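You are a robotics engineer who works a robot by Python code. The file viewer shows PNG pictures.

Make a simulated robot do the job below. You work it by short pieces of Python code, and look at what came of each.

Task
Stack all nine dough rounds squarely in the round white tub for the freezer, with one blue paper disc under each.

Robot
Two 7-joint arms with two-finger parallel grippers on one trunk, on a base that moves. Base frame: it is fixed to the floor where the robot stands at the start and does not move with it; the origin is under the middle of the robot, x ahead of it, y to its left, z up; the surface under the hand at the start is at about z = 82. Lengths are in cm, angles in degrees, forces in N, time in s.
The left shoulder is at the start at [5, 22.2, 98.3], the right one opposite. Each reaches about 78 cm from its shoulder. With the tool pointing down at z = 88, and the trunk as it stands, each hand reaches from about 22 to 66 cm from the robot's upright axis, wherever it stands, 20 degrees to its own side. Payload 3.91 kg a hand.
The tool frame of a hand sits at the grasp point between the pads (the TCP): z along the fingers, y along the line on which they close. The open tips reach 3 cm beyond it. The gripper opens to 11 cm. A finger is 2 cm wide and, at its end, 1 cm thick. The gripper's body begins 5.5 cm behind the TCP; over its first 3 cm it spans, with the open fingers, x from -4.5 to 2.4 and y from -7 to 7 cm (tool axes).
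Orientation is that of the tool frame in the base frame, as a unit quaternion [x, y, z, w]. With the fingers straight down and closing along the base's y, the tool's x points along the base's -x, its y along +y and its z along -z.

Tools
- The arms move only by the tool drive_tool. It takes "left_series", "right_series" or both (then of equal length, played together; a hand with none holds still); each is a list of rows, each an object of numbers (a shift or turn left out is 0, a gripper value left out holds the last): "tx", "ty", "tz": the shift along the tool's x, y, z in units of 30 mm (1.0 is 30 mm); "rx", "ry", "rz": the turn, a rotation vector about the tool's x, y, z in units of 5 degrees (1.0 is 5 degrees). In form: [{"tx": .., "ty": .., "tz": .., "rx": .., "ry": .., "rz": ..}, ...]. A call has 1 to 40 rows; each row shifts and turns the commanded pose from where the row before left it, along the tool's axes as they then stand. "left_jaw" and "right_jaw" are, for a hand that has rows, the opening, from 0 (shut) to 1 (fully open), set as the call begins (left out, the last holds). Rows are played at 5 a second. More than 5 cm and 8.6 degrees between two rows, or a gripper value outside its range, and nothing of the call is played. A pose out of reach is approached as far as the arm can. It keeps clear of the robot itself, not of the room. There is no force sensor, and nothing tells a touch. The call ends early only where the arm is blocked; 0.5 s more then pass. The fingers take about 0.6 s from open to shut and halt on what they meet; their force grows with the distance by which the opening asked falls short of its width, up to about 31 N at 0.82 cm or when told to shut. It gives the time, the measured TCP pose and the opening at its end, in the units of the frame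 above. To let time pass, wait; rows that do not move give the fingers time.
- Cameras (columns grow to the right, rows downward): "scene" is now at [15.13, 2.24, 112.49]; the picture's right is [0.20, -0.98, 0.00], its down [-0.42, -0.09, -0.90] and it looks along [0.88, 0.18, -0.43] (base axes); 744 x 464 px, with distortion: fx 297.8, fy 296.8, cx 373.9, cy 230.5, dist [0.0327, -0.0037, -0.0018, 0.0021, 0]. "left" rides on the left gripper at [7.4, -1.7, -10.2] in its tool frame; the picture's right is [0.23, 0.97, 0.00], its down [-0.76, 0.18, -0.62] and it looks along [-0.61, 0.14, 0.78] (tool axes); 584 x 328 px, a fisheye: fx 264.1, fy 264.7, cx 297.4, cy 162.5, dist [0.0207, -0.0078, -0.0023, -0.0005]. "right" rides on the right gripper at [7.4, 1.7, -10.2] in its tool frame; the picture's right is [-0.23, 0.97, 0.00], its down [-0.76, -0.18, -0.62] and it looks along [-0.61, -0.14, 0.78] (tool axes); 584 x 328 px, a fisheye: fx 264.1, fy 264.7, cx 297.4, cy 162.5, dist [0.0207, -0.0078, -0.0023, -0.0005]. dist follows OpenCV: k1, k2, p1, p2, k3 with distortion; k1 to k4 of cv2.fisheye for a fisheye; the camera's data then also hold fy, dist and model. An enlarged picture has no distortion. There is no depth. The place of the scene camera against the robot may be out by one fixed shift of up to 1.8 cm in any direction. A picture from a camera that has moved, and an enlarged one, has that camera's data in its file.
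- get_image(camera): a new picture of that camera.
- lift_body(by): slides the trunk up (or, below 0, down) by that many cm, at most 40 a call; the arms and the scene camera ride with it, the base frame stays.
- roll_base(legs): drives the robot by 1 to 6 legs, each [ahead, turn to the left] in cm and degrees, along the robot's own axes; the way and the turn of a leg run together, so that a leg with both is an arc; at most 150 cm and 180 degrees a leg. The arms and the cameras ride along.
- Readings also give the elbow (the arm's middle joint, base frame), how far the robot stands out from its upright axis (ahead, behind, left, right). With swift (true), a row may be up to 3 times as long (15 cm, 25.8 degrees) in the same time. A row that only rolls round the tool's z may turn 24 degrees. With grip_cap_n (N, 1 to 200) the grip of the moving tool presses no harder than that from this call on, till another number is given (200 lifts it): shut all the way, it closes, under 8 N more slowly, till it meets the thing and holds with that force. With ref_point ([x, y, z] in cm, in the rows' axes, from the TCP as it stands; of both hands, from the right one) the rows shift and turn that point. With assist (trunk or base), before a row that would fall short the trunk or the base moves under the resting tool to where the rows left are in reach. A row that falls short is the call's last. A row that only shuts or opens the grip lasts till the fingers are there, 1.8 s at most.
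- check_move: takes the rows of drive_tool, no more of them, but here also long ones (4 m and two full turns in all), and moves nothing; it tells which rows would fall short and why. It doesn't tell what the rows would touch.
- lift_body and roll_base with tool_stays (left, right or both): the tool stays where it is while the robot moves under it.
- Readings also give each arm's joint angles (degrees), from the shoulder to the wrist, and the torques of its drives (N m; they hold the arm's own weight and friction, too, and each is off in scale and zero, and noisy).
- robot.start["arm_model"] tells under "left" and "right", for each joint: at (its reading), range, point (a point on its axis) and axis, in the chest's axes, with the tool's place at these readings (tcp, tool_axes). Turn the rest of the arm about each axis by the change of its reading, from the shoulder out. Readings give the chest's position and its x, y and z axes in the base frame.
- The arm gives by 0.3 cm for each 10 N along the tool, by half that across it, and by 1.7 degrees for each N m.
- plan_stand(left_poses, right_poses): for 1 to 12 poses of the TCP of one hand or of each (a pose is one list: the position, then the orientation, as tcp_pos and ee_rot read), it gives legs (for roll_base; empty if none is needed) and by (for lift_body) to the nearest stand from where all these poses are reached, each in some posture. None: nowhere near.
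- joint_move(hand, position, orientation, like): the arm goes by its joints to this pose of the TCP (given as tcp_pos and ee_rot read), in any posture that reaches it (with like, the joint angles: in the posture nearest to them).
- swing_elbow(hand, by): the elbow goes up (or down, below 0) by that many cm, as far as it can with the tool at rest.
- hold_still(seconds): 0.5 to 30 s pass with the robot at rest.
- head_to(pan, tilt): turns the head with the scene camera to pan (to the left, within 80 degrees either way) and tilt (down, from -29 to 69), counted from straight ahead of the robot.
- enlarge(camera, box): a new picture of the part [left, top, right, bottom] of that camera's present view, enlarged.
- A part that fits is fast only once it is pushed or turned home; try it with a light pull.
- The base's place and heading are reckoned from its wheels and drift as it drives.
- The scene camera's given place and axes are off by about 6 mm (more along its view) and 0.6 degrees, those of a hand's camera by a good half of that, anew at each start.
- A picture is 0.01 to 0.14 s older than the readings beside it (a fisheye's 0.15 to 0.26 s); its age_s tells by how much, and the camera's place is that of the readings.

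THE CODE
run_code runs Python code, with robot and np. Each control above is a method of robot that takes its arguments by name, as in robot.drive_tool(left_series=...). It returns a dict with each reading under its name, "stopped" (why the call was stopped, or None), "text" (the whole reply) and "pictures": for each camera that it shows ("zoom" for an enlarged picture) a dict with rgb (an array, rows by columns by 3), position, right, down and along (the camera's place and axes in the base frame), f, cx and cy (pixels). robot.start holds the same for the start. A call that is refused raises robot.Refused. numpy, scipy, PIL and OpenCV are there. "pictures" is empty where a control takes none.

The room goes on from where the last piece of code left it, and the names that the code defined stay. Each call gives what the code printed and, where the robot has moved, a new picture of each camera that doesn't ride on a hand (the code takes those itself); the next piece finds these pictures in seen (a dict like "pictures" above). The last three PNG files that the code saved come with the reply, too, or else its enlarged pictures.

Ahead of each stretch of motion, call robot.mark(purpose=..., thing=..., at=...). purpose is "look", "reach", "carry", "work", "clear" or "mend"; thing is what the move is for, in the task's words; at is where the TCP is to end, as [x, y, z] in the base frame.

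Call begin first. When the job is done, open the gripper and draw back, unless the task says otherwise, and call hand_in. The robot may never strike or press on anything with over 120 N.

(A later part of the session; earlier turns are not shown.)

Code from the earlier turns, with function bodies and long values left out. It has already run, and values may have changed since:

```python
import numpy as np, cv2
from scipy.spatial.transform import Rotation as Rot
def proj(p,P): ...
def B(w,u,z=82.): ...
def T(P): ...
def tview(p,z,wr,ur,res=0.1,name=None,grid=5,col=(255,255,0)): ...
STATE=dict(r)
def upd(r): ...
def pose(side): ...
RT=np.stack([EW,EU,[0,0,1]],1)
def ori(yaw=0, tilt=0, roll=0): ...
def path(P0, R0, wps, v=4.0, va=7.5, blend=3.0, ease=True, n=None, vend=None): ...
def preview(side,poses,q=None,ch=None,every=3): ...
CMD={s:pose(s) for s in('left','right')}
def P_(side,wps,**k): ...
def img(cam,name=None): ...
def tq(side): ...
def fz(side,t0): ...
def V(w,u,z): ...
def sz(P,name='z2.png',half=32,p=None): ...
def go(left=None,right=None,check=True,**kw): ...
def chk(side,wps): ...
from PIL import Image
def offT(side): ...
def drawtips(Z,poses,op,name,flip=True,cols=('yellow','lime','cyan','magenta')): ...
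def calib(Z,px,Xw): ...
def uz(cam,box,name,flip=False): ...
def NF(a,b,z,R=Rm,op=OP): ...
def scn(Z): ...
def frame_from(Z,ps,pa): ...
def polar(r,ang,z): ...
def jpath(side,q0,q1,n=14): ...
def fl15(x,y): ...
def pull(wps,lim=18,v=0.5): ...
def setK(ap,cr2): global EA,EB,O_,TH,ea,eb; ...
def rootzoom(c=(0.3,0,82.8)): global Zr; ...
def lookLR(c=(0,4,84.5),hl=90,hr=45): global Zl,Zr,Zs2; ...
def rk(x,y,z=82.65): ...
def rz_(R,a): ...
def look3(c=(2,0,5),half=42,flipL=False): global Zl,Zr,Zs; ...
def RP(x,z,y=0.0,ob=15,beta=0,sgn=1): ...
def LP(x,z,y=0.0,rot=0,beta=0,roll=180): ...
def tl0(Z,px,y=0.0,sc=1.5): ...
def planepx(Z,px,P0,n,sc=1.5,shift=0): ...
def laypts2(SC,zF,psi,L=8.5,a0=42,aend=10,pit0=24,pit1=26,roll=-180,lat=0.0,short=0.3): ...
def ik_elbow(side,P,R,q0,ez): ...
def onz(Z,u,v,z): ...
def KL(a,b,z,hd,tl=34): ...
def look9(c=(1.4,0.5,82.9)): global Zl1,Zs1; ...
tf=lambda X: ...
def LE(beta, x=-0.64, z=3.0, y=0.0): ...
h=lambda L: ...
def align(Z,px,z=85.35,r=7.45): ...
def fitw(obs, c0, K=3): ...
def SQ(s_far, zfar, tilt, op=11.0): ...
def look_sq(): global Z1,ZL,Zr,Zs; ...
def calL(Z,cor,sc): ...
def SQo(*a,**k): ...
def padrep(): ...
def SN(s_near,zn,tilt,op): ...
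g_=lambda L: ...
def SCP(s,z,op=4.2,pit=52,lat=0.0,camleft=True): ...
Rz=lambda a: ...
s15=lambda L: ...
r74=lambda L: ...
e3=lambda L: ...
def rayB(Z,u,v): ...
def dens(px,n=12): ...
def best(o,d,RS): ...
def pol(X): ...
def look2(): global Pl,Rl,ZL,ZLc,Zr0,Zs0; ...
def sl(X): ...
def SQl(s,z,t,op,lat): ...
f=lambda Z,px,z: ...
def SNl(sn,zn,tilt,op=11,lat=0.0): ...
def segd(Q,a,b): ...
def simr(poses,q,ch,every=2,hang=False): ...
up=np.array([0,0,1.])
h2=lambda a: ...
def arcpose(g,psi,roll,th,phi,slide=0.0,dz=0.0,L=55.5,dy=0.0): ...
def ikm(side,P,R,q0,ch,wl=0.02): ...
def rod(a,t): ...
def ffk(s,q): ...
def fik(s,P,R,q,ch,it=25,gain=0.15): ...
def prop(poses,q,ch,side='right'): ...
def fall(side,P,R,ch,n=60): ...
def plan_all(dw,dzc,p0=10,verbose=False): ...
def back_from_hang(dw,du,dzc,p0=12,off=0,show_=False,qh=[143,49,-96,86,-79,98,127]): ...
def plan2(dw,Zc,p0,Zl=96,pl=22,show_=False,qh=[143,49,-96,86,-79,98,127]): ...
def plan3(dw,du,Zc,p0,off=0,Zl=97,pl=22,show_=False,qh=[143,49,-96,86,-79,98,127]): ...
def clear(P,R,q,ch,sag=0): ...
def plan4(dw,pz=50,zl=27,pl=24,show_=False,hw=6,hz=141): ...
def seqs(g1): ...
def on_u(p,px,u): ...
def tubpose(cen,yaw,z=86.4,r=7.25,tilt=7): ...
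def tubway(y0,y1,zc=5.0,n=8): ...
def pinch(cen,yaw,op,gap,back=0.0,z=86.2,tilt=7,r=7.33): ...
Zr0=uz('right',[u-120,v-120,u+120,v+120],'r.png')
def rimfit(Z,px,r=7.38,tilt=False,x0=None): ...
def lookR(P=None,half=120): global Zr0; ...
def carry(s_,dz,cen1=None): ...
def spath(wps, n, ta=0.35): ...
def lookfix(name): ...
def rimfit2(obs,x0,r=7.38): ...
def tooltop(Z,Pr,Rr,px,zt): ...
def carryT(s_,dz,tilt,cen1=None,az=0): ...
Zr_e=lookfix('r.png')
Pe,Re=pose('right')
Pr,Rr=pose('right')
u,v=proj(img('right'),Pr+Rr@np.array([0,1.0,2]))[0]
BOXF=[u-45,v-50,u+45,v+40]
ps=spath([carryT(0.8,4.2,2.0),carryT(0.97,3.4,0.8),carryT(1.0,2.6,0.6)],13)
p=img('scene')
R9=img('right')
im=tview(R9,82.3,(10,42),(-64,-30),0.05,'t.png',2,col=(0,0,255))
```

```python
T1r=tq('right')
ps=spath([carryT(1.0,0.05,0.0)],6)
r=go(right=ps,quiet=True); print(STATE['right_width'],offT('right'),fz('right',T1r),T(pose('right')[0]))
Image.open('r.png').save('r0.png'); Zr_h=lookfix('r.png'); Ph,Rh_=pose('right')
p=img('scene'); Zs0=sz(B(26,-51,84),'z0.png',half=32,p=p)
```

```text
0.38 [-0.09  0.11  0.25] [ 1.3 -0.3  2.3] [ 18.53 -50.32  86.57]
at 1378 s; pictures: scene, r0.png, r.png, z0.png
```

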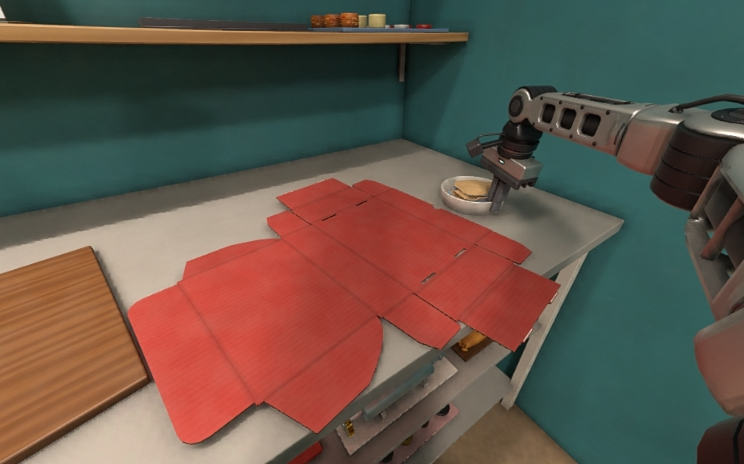

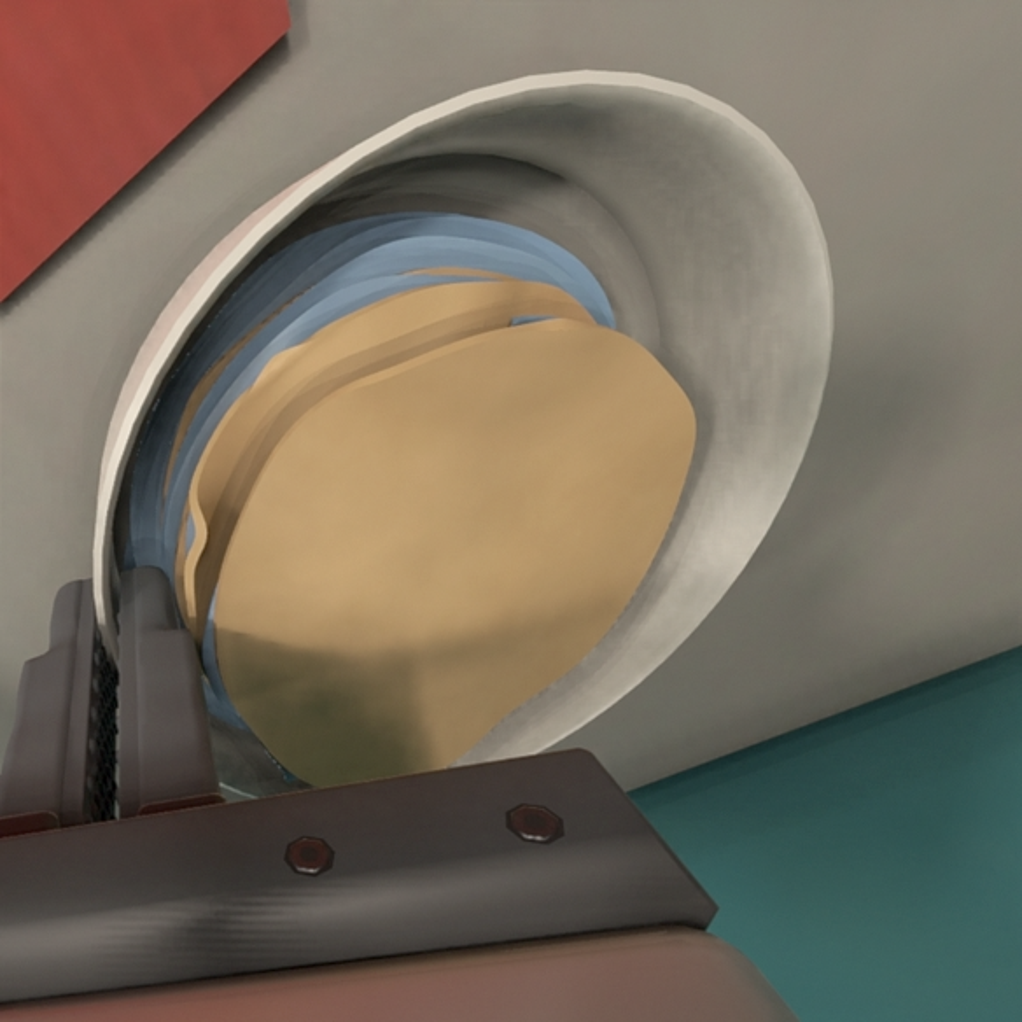

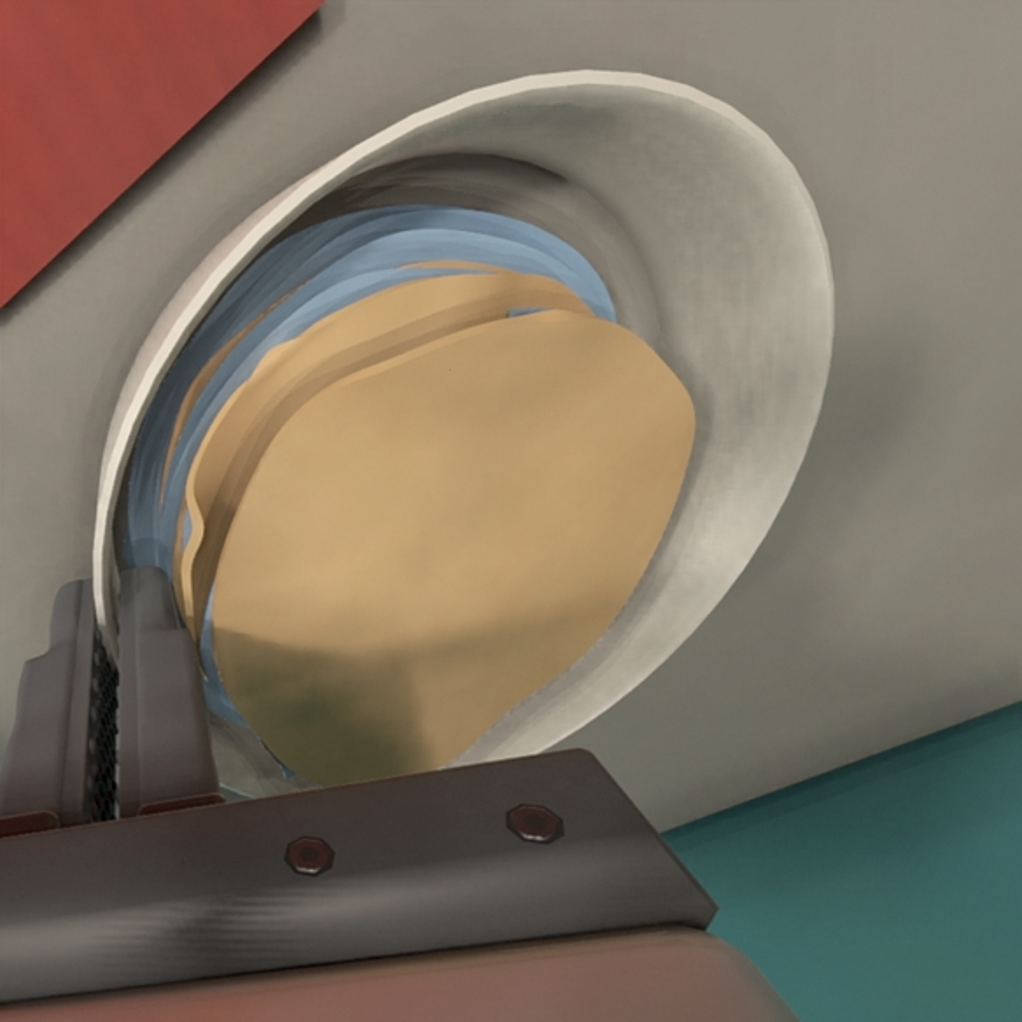

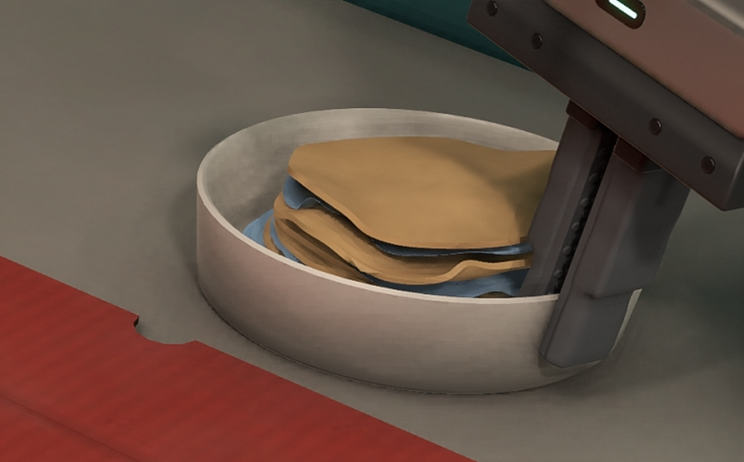

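```python
P0,R0=CMD['right']; yh=R0[:,1].copy(); yh[2]=0; yh/=np.linalg.norm(yh); xh=np.cross(yh,-up); print(RT.T@yh,RT.T@xh,RT.T@R0[:,0])
robot.mark(purpose='mend',thing='round white tub (centre it under the stack)',at=(P0-0.6*yh).tolist())
tg=(P0-0.55*yh+0.15*xh-0.08*up,R0)
ps=path(P0,R0,[tg],ease=False,n=11)
r=go(right=ps,quiet=True); print(STATE['right_width'],offT('right'),fz('right',T1r),T(pose('right')[0]))
Image.open('r.png').save('r0.png'); Zr_i=lookfix('r.png'); Pi,Ri=pose('right')
```

```text
[ 0.98 -0.21  0.  ] [0.21 0.98 0.  ] [0.21 0.98 0.  ]
0.38 [-0.1   0.07  0.37] [ 3.  -0.9  3.9] [ 18.01 -50.1   86.61]
at 1380 s; pictures: scene, r0.png, r.png
```

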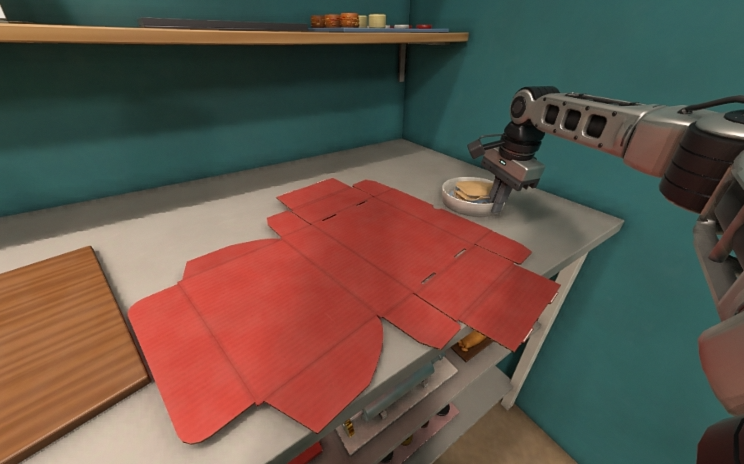

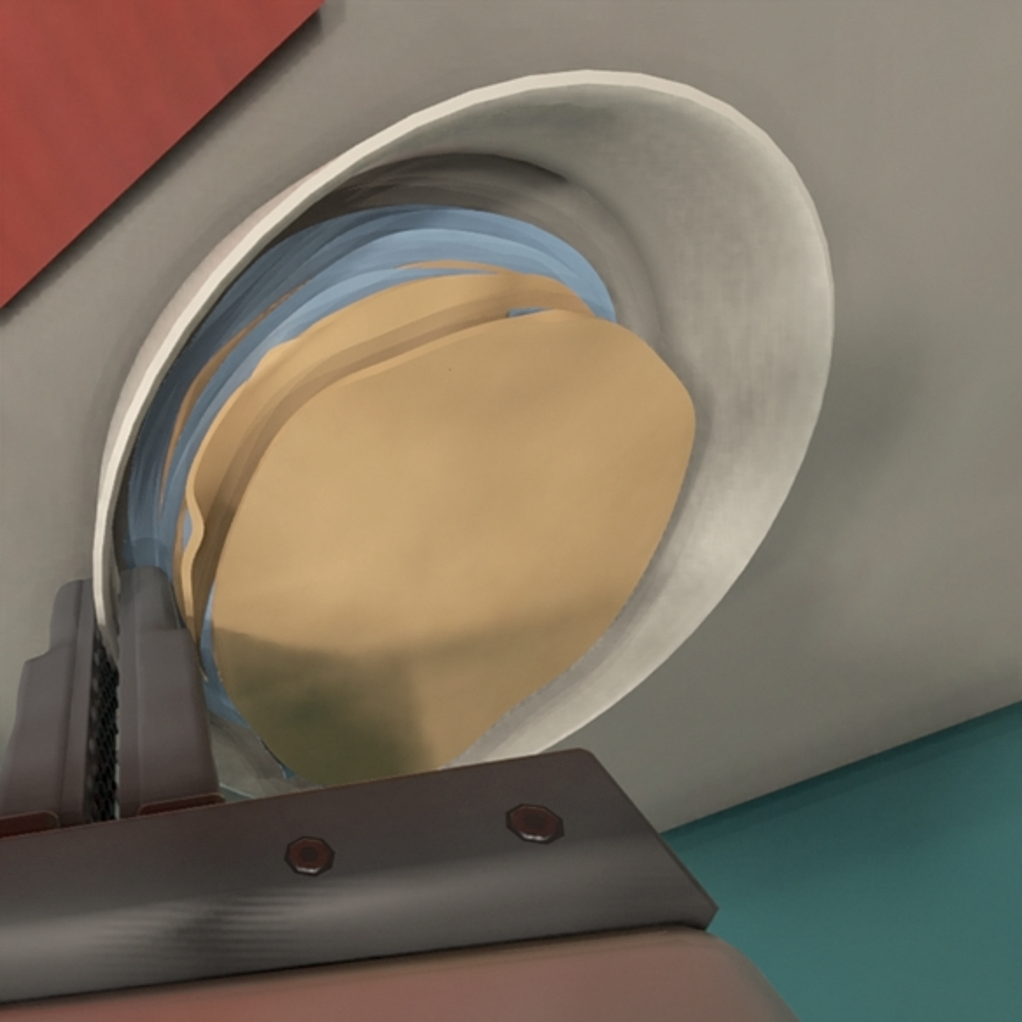

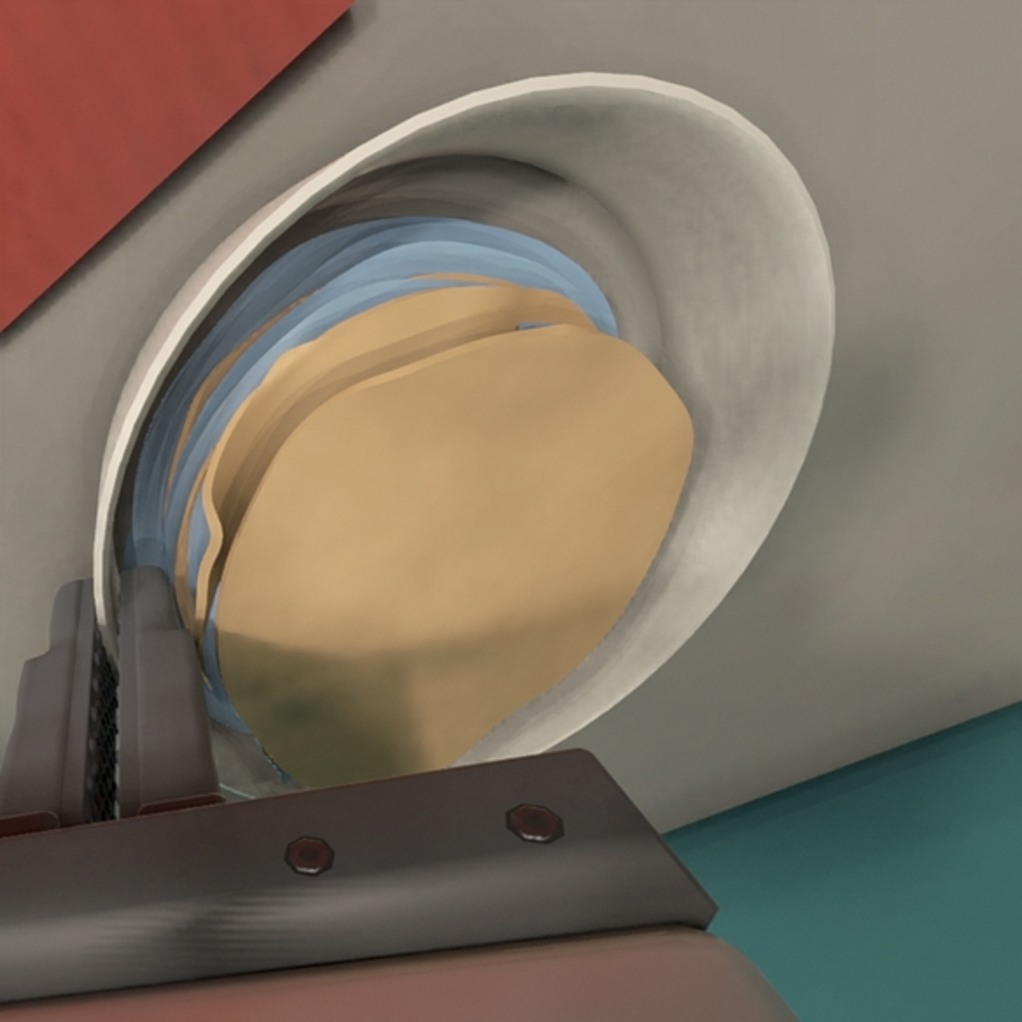

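```python
P0,R0=CMD['right']
o1=(P0-0.2*R0[:,1]+0.2*up,R0)
robot.mark(purpose='clear',thing='round white tub',at=(o1[0]-4.5*R0[:,2]).tolist())
go(right=[o1,o1],rj=1.0,quiet=True); print(STATE['right_width'],offT('right'))
Zr_j=lookfix('r0.png')
go(right=P_('right',[(o1[0]-1.2*R0[:,2],R0)],v=0.5),quiet=True); print(offT('right'),fz('right',T1r))
Zr_k=lookfix('r.png')
p=img('scene'); Zs0=sz(B(25.5,-51,84.5),'z0.png',half=30,p=p)
```

```text
0.96 [-0.09  0.04  0.25]
[-0.14 -0.04 -0.01] [ 1.  -0.7  1.8]
at 1383 s; pictures: scene, r0.png, r.png, z0.png
```

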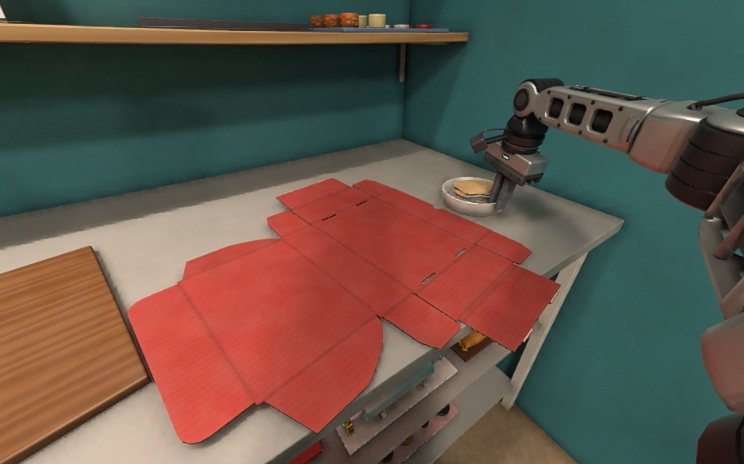

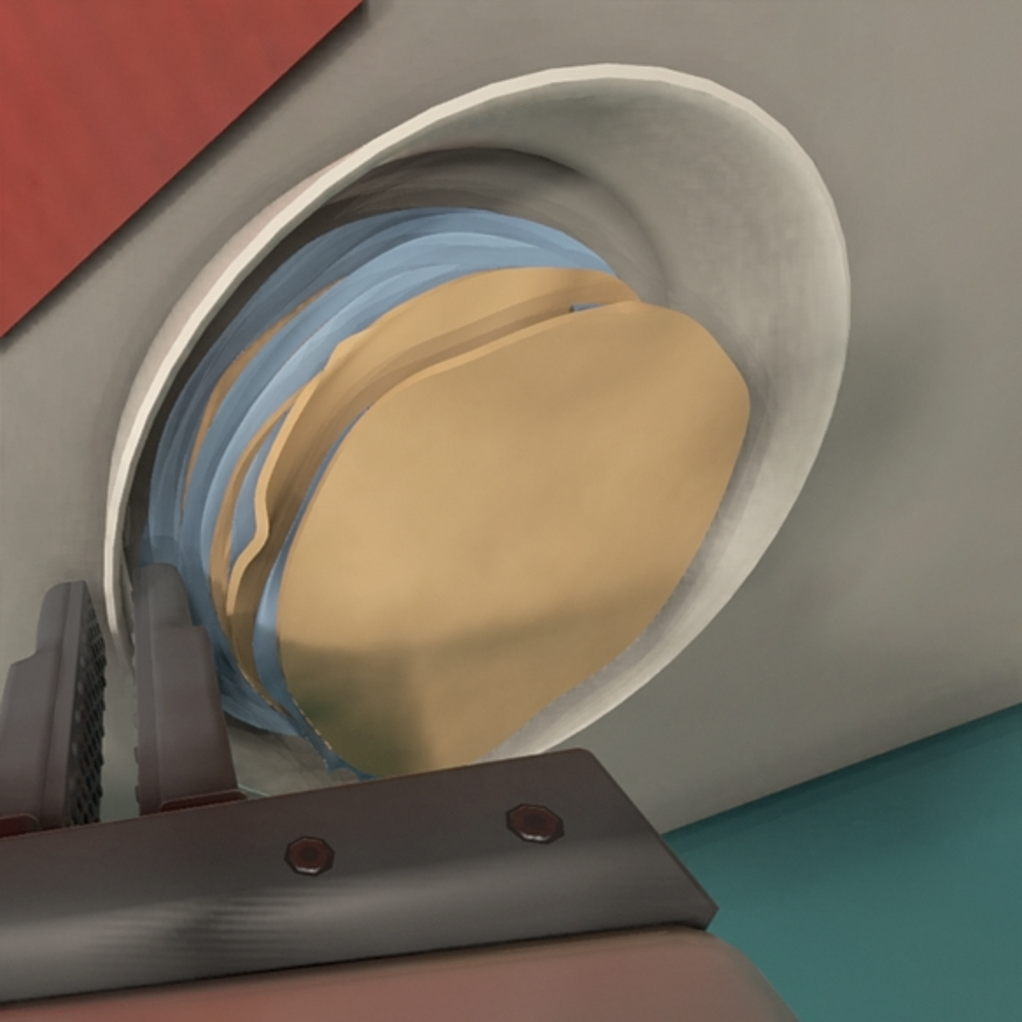

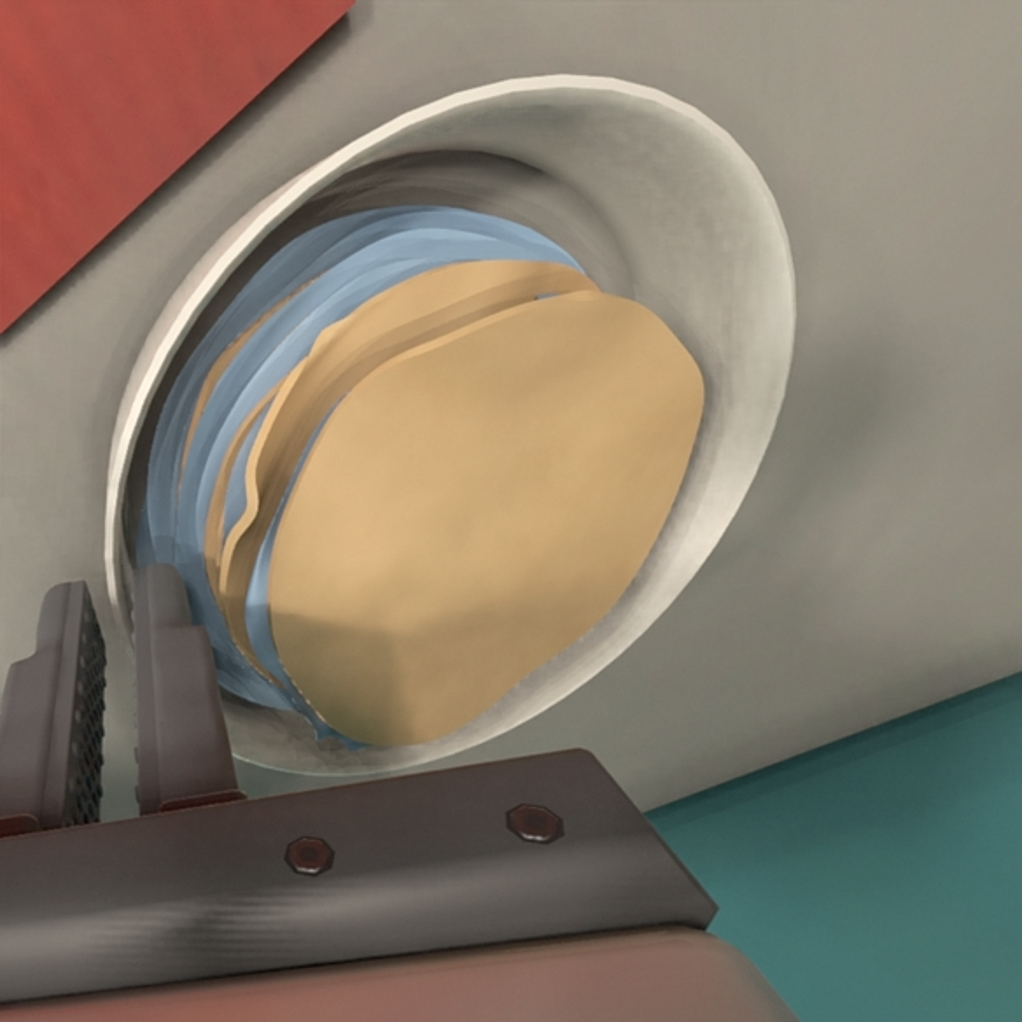

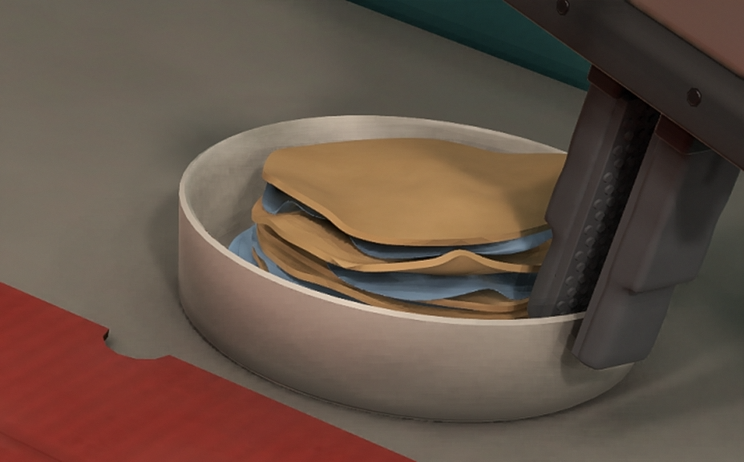

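```python
go(right=P_('right',[(o1[0]-3.0*R0[:,2],R0),(o1[0]-5.0*R0[:,2]-0.5*yh,R0)],v=1.0),quiet=True); print(offT('right'),T(pose('right')[0]))
Pr,Rr=pose('right'); pR=img('right'); u,v=proj(pR,B(25.0,-51.8,85))[0]
Zr_m=uz('right',[u-105,v-105,u+105,v+105],'r.png'); Image.open('r.png').resize((1022,1022),Image.BICUBIC).save('r.png')
u,v=proj(pR,B(20.5,-49.5,84))[0]; Zr_n=uz('right',[u-50,v-50,u+50,v+50],'z1.png'); Image.open('z1.png').resize((1022,1022),Image.BICUBIC).save('z1.png')
p=img('scene'); Zs0=sz(B(25.5,-51.5,84.8),'z0.png',half=26,p=p); im=Image.open('z0.png'); im.resize((im.width*3//2,im.height*3//2),Image.BICUBIC).save('z0.png')
```

```text
[-0.15 -0.04  0.12] [ 16.68 -49.94  91.5 ]
at 1384 s; pictures: scene, r.png, z1.png, z0.png
```

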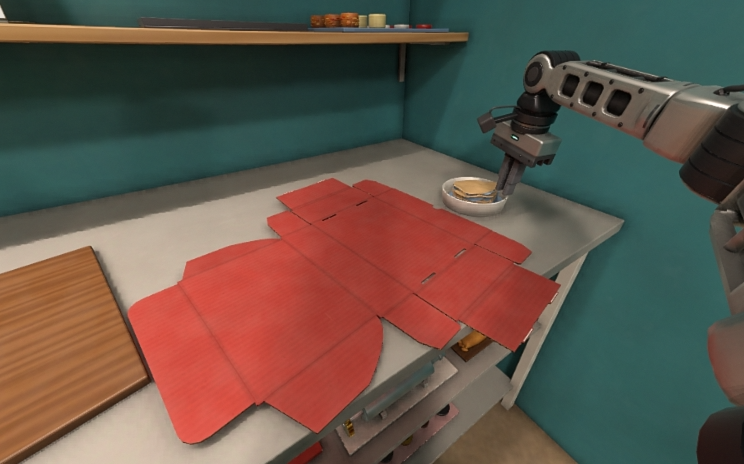

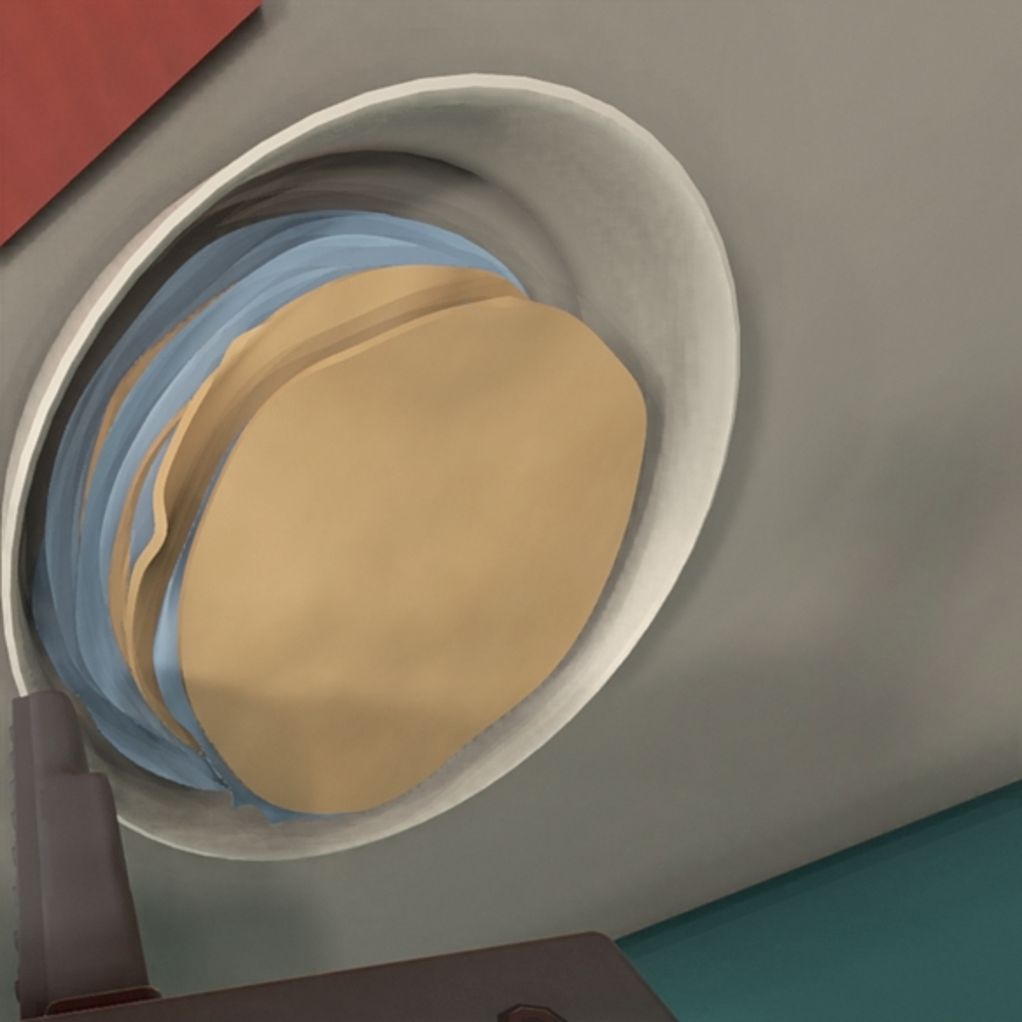

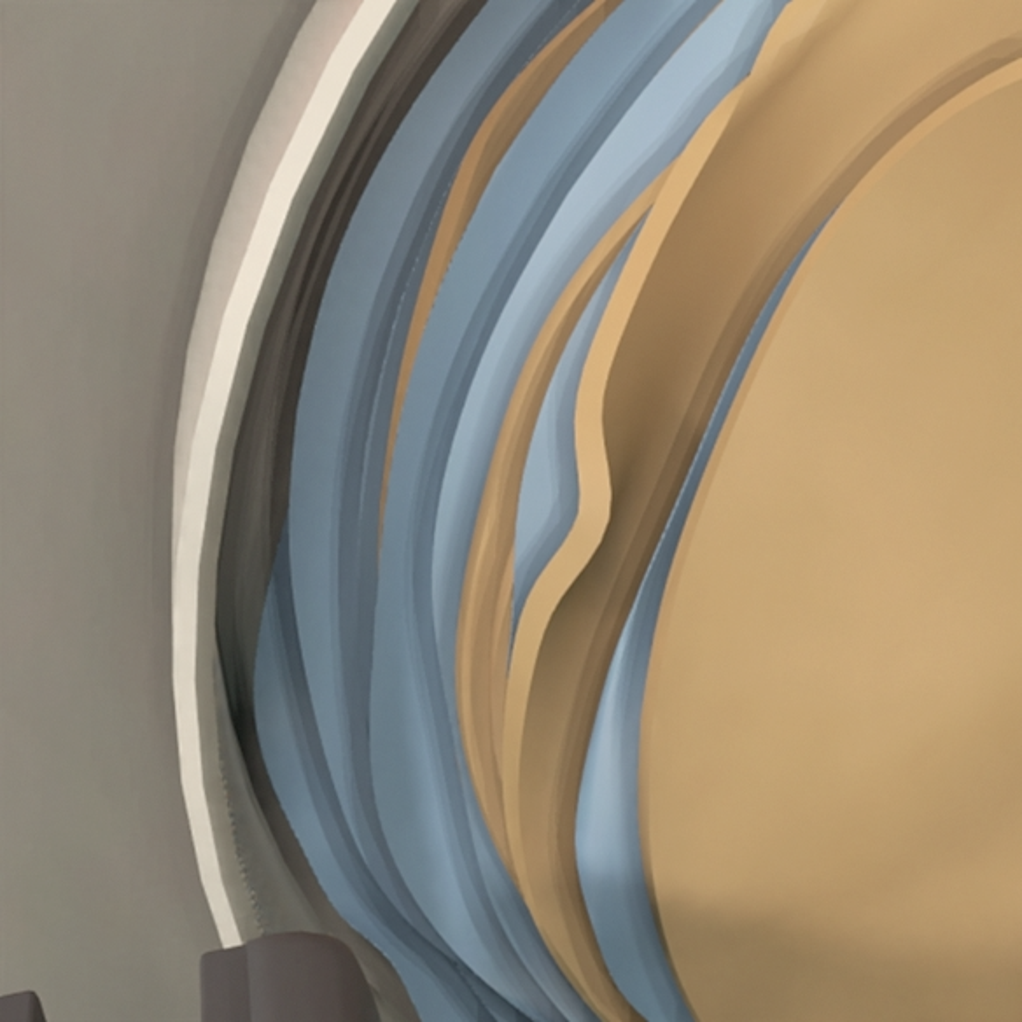

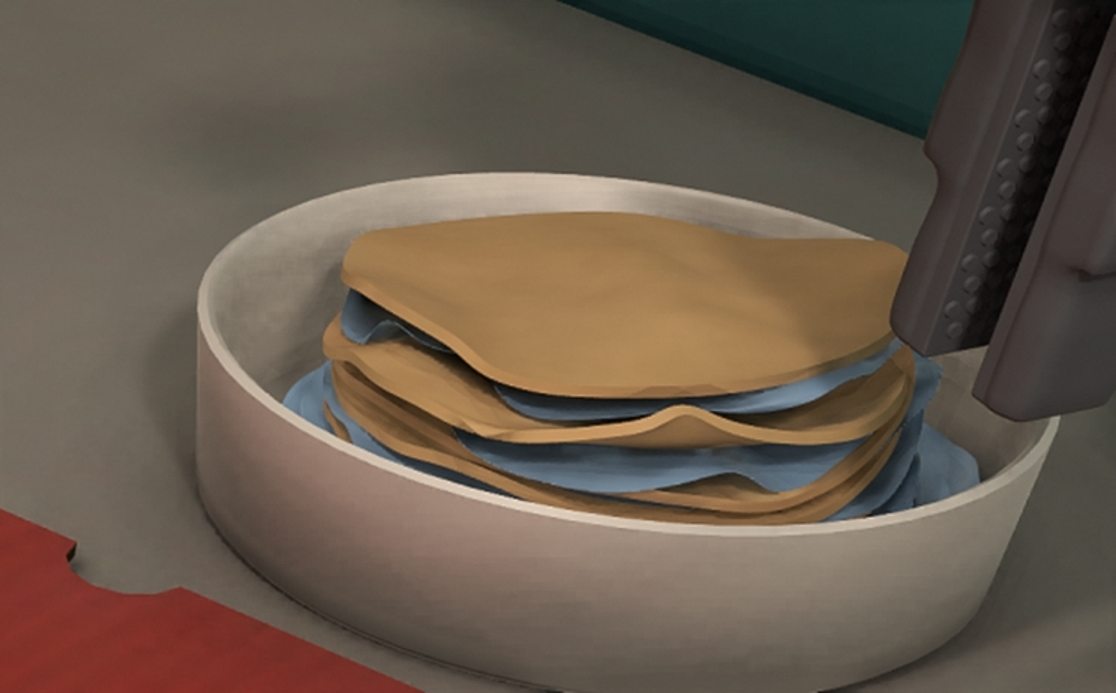

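```python
rm=r74([(1,560),(10,460),(45,360),(105,275),(180,200),(280,130),(380,90),(480,73),(570,88),(660,140),(718,225),(740,340),(730,450),(690,570),(610,685),(510,775),(400,835),(280,861),(190,850),(125,822),(12,665)])
x,e=rimfit(Zr_m,rm,x0=[25.5,-51.8,85.4,0,0]); print(x,e); TC=x[:2].copy()
Am=align(Zr_m,rm,z=85.35,r=7.38); sh=np.array(Am['position'])-np.array(Zr_m['position']); An=dict(Zr_n); An['position']=np.array(Zr_n['position'])+sh
rs2=s15([(197,305),(215,262),(280,215),(380,185),(520,172),(660,185),(780,210),(1057,420),(1035,470),(970,505),(860,530),(740,536),(600,525),(480,503),(360,460),(260,400),(210,345)])
As=align(Zs0,rs2,z=85.35,r=7.38)
print('cam',T(Am['position'])-[*TC,0])
def rr_(Z,px,z): return [float(v) for v in pol(onz(Z,*r74([px])[0],z))[:2]]
for nm,pxs,z in (('d lowest',[(262,600),(254,700),(290,840),(345,920)],82.6),('d2',[(400,120),(315,330),(290,520),(320,740)],83.0),('d3',[(470,140),(380,320),(336,560),(360,800)],83.3),('round a',[(540,70),(455,180),(405,340),(385,480)],83.5),('d5',[(560,95),(450,265),(380,560),(372,760),(440,930)],83.8),('d6',[(680,45),(520,245),(433,560),(445,690)],84.1),('r6',[(600,240),(520,360),(460,600),(470,780)],84.5),('r8',[(710,115),(600,315),(520,620),(505,780),(560,940)],85.5),('d9',[(632,600),(578,820),(600,960)],85.8),('r9',[(830,215),(730,420),(655,600),(640,780),(680,990)],86.2)):
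    print(nm,[rr_(An,p_,z) for p_ in pxs])
r9r=r74([(178,630),(195,535),(240,435),(290,380),(360,345),(440,312),(510,297),(570,315),(620,365),(646,420),(635,510),(600,600),(545,680),(480,735),(420,788),(340,813),(270,803),(215,755),(190,705)])
r9s=s15([(341,275),(360,238),(450,224),(600,211),(680,220),(745,238),(870,241),(905,255),(890,338),(820,372),(740,392),(620,396),(520,385),(470,355),(420,320)])
f9=fitw([(Am,r9r),(As,r9s)],[*TC,86.0],K=3); print('r9',f9[0][:4],f9[0][:2]-TC,f9[2])
r8r=r74([(525,297),(490,272),(420,265),(340,280),(280,312),(235,340),(200,392),(165,455),(153,505),(135,575),(128,630),(150,690),(190,735)])
r8s=s15([(335,320),(323,345),(360,372),(420,405),(480,436),(540,440),(620,432),(680,410),(740,432),(820,440),(880,420),(912,385),(912,355)])
f8=fitw([(Am,r8r),(As,r8s)],[*TC,85.6],K=3); print('r8',f8[0][:4],f8[0][:2]-TC,f8[2])
```

```text
[ 24.75 -51.53  85.5    0.     0.  ] 0.072
[-0.    0.   -0.15] 0.07
[ 0.58 -0.34 -0.3 ] 0.06
cam [ -6.13   8.78 101.68]
d lowest [[160.0, 6.26], [167.0, 6.44], [179.0, 6.52], [188.0, 6.43]]
d2 [[125.0, 6.16], [139.0, 6.16], [153.0, 6.09], [171.0, 5.99]]
d3 [[124.0, 5.7], [137.0, 5.76], [155.0, 5.75], [176.0, 5.83]]
round a [[117.0, 5.61], [126.0, 5.71], [138.0, 5.57], [148.0, 5.46]]
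d5 [[118.0, 5.47], [131.0, 5.54], [154.0, 5.49], [170.0, 5.68], [188.0, 5.69]]
d6 [[110.0, 5.12], [128.0, 5.22], [153.0, 5.13], [165.0, 5.03]]
r6 [[124.0, 4.85], [135.0, 4.97], [155.0, 4.99], [172.0, 5.01]]
r8 [[113.0, 5.08], [129.0, 4.92], [153.0, 4.78], [168.0, 4.9], [185.0, 4.86]]
d9 [[150.0, 4.06], [172.0, 4.45], [187.0, 4.67]]
r9 [[113.0, 4.27], [131.0, 4.0], [148.0, 4.03], [167.0, 4.04], [192.0, 4.27]]
r9 [ 25.46 -52.26  85.96   4.98] [ 0.71 -0.73] 0.08
r8 [ 24.92 -51.6   85.44   5.06] [ 0.17 -0.07] 0.09
at 1384 s; pictures: none, as the robot has not moved
```

```python
def curveof(x,K=3,n=24):
    th=np.linspace(0,2*np.pi,n,endpoint=False); z=x[2]+sum(x[4+2*k]*np.cos((k+1)*th)+x[5+2*k]*np.sin((k+1)*th) for k in range(K)); r=x[3]+x[-2]*np.cos(2*th)+x[-1]*np.sin(2*th)
    return np.degrees(th),r,z
for nm,f_ in (('r9',f9),('r8',f8)):
    a_,r_,z_=curveof(f_[0]); print(nm,[(int(round(a)),round(float(z),1)) for a,z in zip(a_,z_)])
print(T(sh+B(0,0,0))-T(B(0,0,0)))
YG=-42; ey=h2(YG+90); ex=h2(YG)
C9=f9[0][:2]+0.28*np.array([0.98,-0.21]); TCh=TC+0.28*np.array([0.98,-0.21]); print(C9,TCh)
def SG9(cen,ztip,pitch=20,roll=0):
    R=ori(YG,pitch,0); R=Rot.from_rotvec(V(*ex,0)*np.radians(roll)).as_matrix()@R
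    return (B(*cen,ztip)-3*R[:,2],R)
for pt in (10,15,20,25):
    print(pt,chk('right',[SG9(C9,89,pt),SG9(C9,85.5,pt)])[:150]); 
preview('right',path(*CMD['right'],[SG9(C9,89),SG9(C9,85.5)]),every=3)
```

```text
r9 [(0, 85.2), (15, 85.4), (30, 85.7), (45, 85.9), (60, 86.1), (75, 86.3), (90, 86.3), (105, 86.2), (120, 86.1), (135, 86.1), (150, 86.2), (165, 86.4), (180, 86.7), (195, 86.9), (210, 86.9), (225, 86.8), (240, 86.4), (255, 86.0), (270, 85.6), (285, 85.3), (300, 85.2), (315, 85.1), (330, 85.1), (345, 85.1)]
r8 [(0, 83.7), (15, 84.1), (30, 84.6), (45, 85.0), (60, 85.1), (75, 85.2), (90, 85.3), (105, 85.5), (120, 85.8), (135, 86.0), (150, 86.1), (165, 85.8), (180, 85.5), (195, 85.2), (210, 85.3), (225, 85.8), (240, 86.5), (255, 87.1), (270, 87.4), (285, 87.0), (300, 86.1), (315, 85.0), (330, 84.0), (345, 83.6)]
[-0.    0.   -0.15]
[ 25.73 -52.32] [ 25.02 -51.59]
10 right hand would fall short: row 1, 2 (row 1: the arm is stretched; short by 2.0 cm and 14.0 degrees; no clear posture reaches the last pose from here
15 every row is in reach
20 every row is in reach
25 every row is in reach
0 [ 17.1 -50.   91.4] [ 110.   71. -105.   54.   93.  -90.   83.] 0.0 elbow [-12. -39. 107.]
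3 [ 19.9 -50.6  91.5] [ 109.   66. -106.   49.   91.  -86.   62.] 0.0 elbow [-10. -38. 107.]
6 [ 22.8 -51.2  91.7] [ 107.   62. -106.   44.   89.  -81.   41.] 0.0 elbow [ -8. -37. 107.]
9 [ 25.  -51.6  89.5] [ 103.   60. -106.   41.   90.  -73.   24.] 0.0 elbow [ -6. -36. 106.]
10 [ 25.  -51.6  88.3] [ 101.   60. -106.   42.   90.  -72.   25.] 0.0 elbow [ -7. -36. 106.]
at 1384 s; pictures: scene
```

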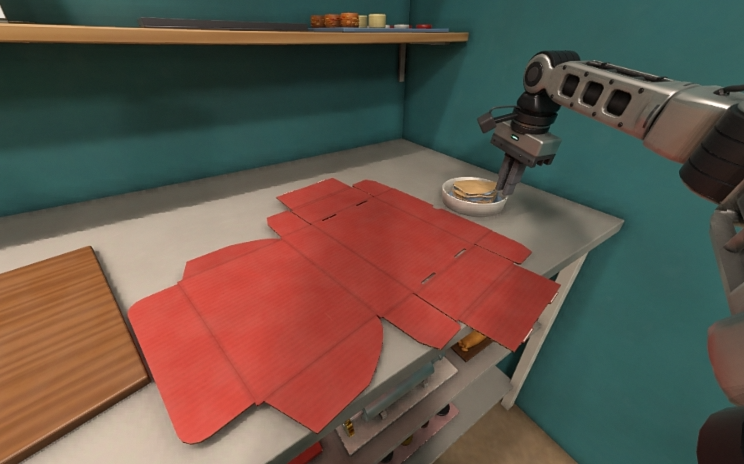

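```python
tst=SG9(C9,85.85,18,4); print([T(tst[0]+tst[1]@np.array([0,y,3])).round(2) for y in (5.5,-5.5)])
RL=4 if T(tst[0]+tst[1]@np.array([0,5.5,3]))[2]<85.85 else -4; print(RL)
robot.mark(purpose='mend',thing='dough round (square the ninth)',at=SG9(C9,85.85,18,RL)[0].tolist())
go(right=P_('right',[SG9(C9-1.5*ex,89.5,17,RL),SG9(C9,88.0,18,RL)],v=2.2,va=7,blend=1),rj=11)
def look3(half=125):
    global Zs0,Zr0,Pr,Rr
    Pr,Rr=pose('right'); pR=img('right'); u,v=proj(pR,B(*TC,85.3))[0]
    Zr0=uz('right',[u-half*1.25,v-half*1.25,u+half*1.25,v+half*1.25],'r.png'); Image.open('r.png').resize((1022,1022),Image.BICUBIC).save('r.png')
    p=img('scene'); Zs0=sz(B(25.5,-51.5,84.8),'z0.png',half=26,p=p); im=Image.open('z0.png'); im.resize((im.width*3//2,im.height*3//2),Image.BICUBIC).save('z0.png')
def pads():
    Pr,Rr=pose('right'); w=STATE['right_width']/2
    for y in (w,-w):
        q=T(Pr+Rr@np.array([0,y,3.0])); print('pad along',round((q[:2]-TCh)@ex,2),'side',round((q[:2]-TCh)@ey,2),'z',q[2].round(2))
    print(offT('right'))
look3(); pads()
```

```text
[array([ 29.41, -48.24,  86.23]), array([ 22.06, -56.4 ,  85.47])]
-4
left wuz [23.48 44.02 98.64] off [ 0.16 -0.2   0.22] rot [-0.   0.2  0. ] w 4.02 q [93.0, 58.0, -70.0, 73.0, 109.0, -93.0, -51.0] elb [ -7.  58. 105.]
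right wuz [ 25.24 -51.52  90.93] off [0.06 0.03 0.08] rot [-0.2  0.3 -0.2] w 10.95 q [103.0, 55.0, -105.0, 33.0, 88.0, -78.0, 20.0] elb [ -4. -34. 107.]
t 1387.0 stopped None
pad along 0.99 side 5.47 z 87.7
pad along 1.04 side -5.45 z 88.45
[0.06 0.03 0.08]
at 1387 s; pictures: scene, r.png, z0.png
```

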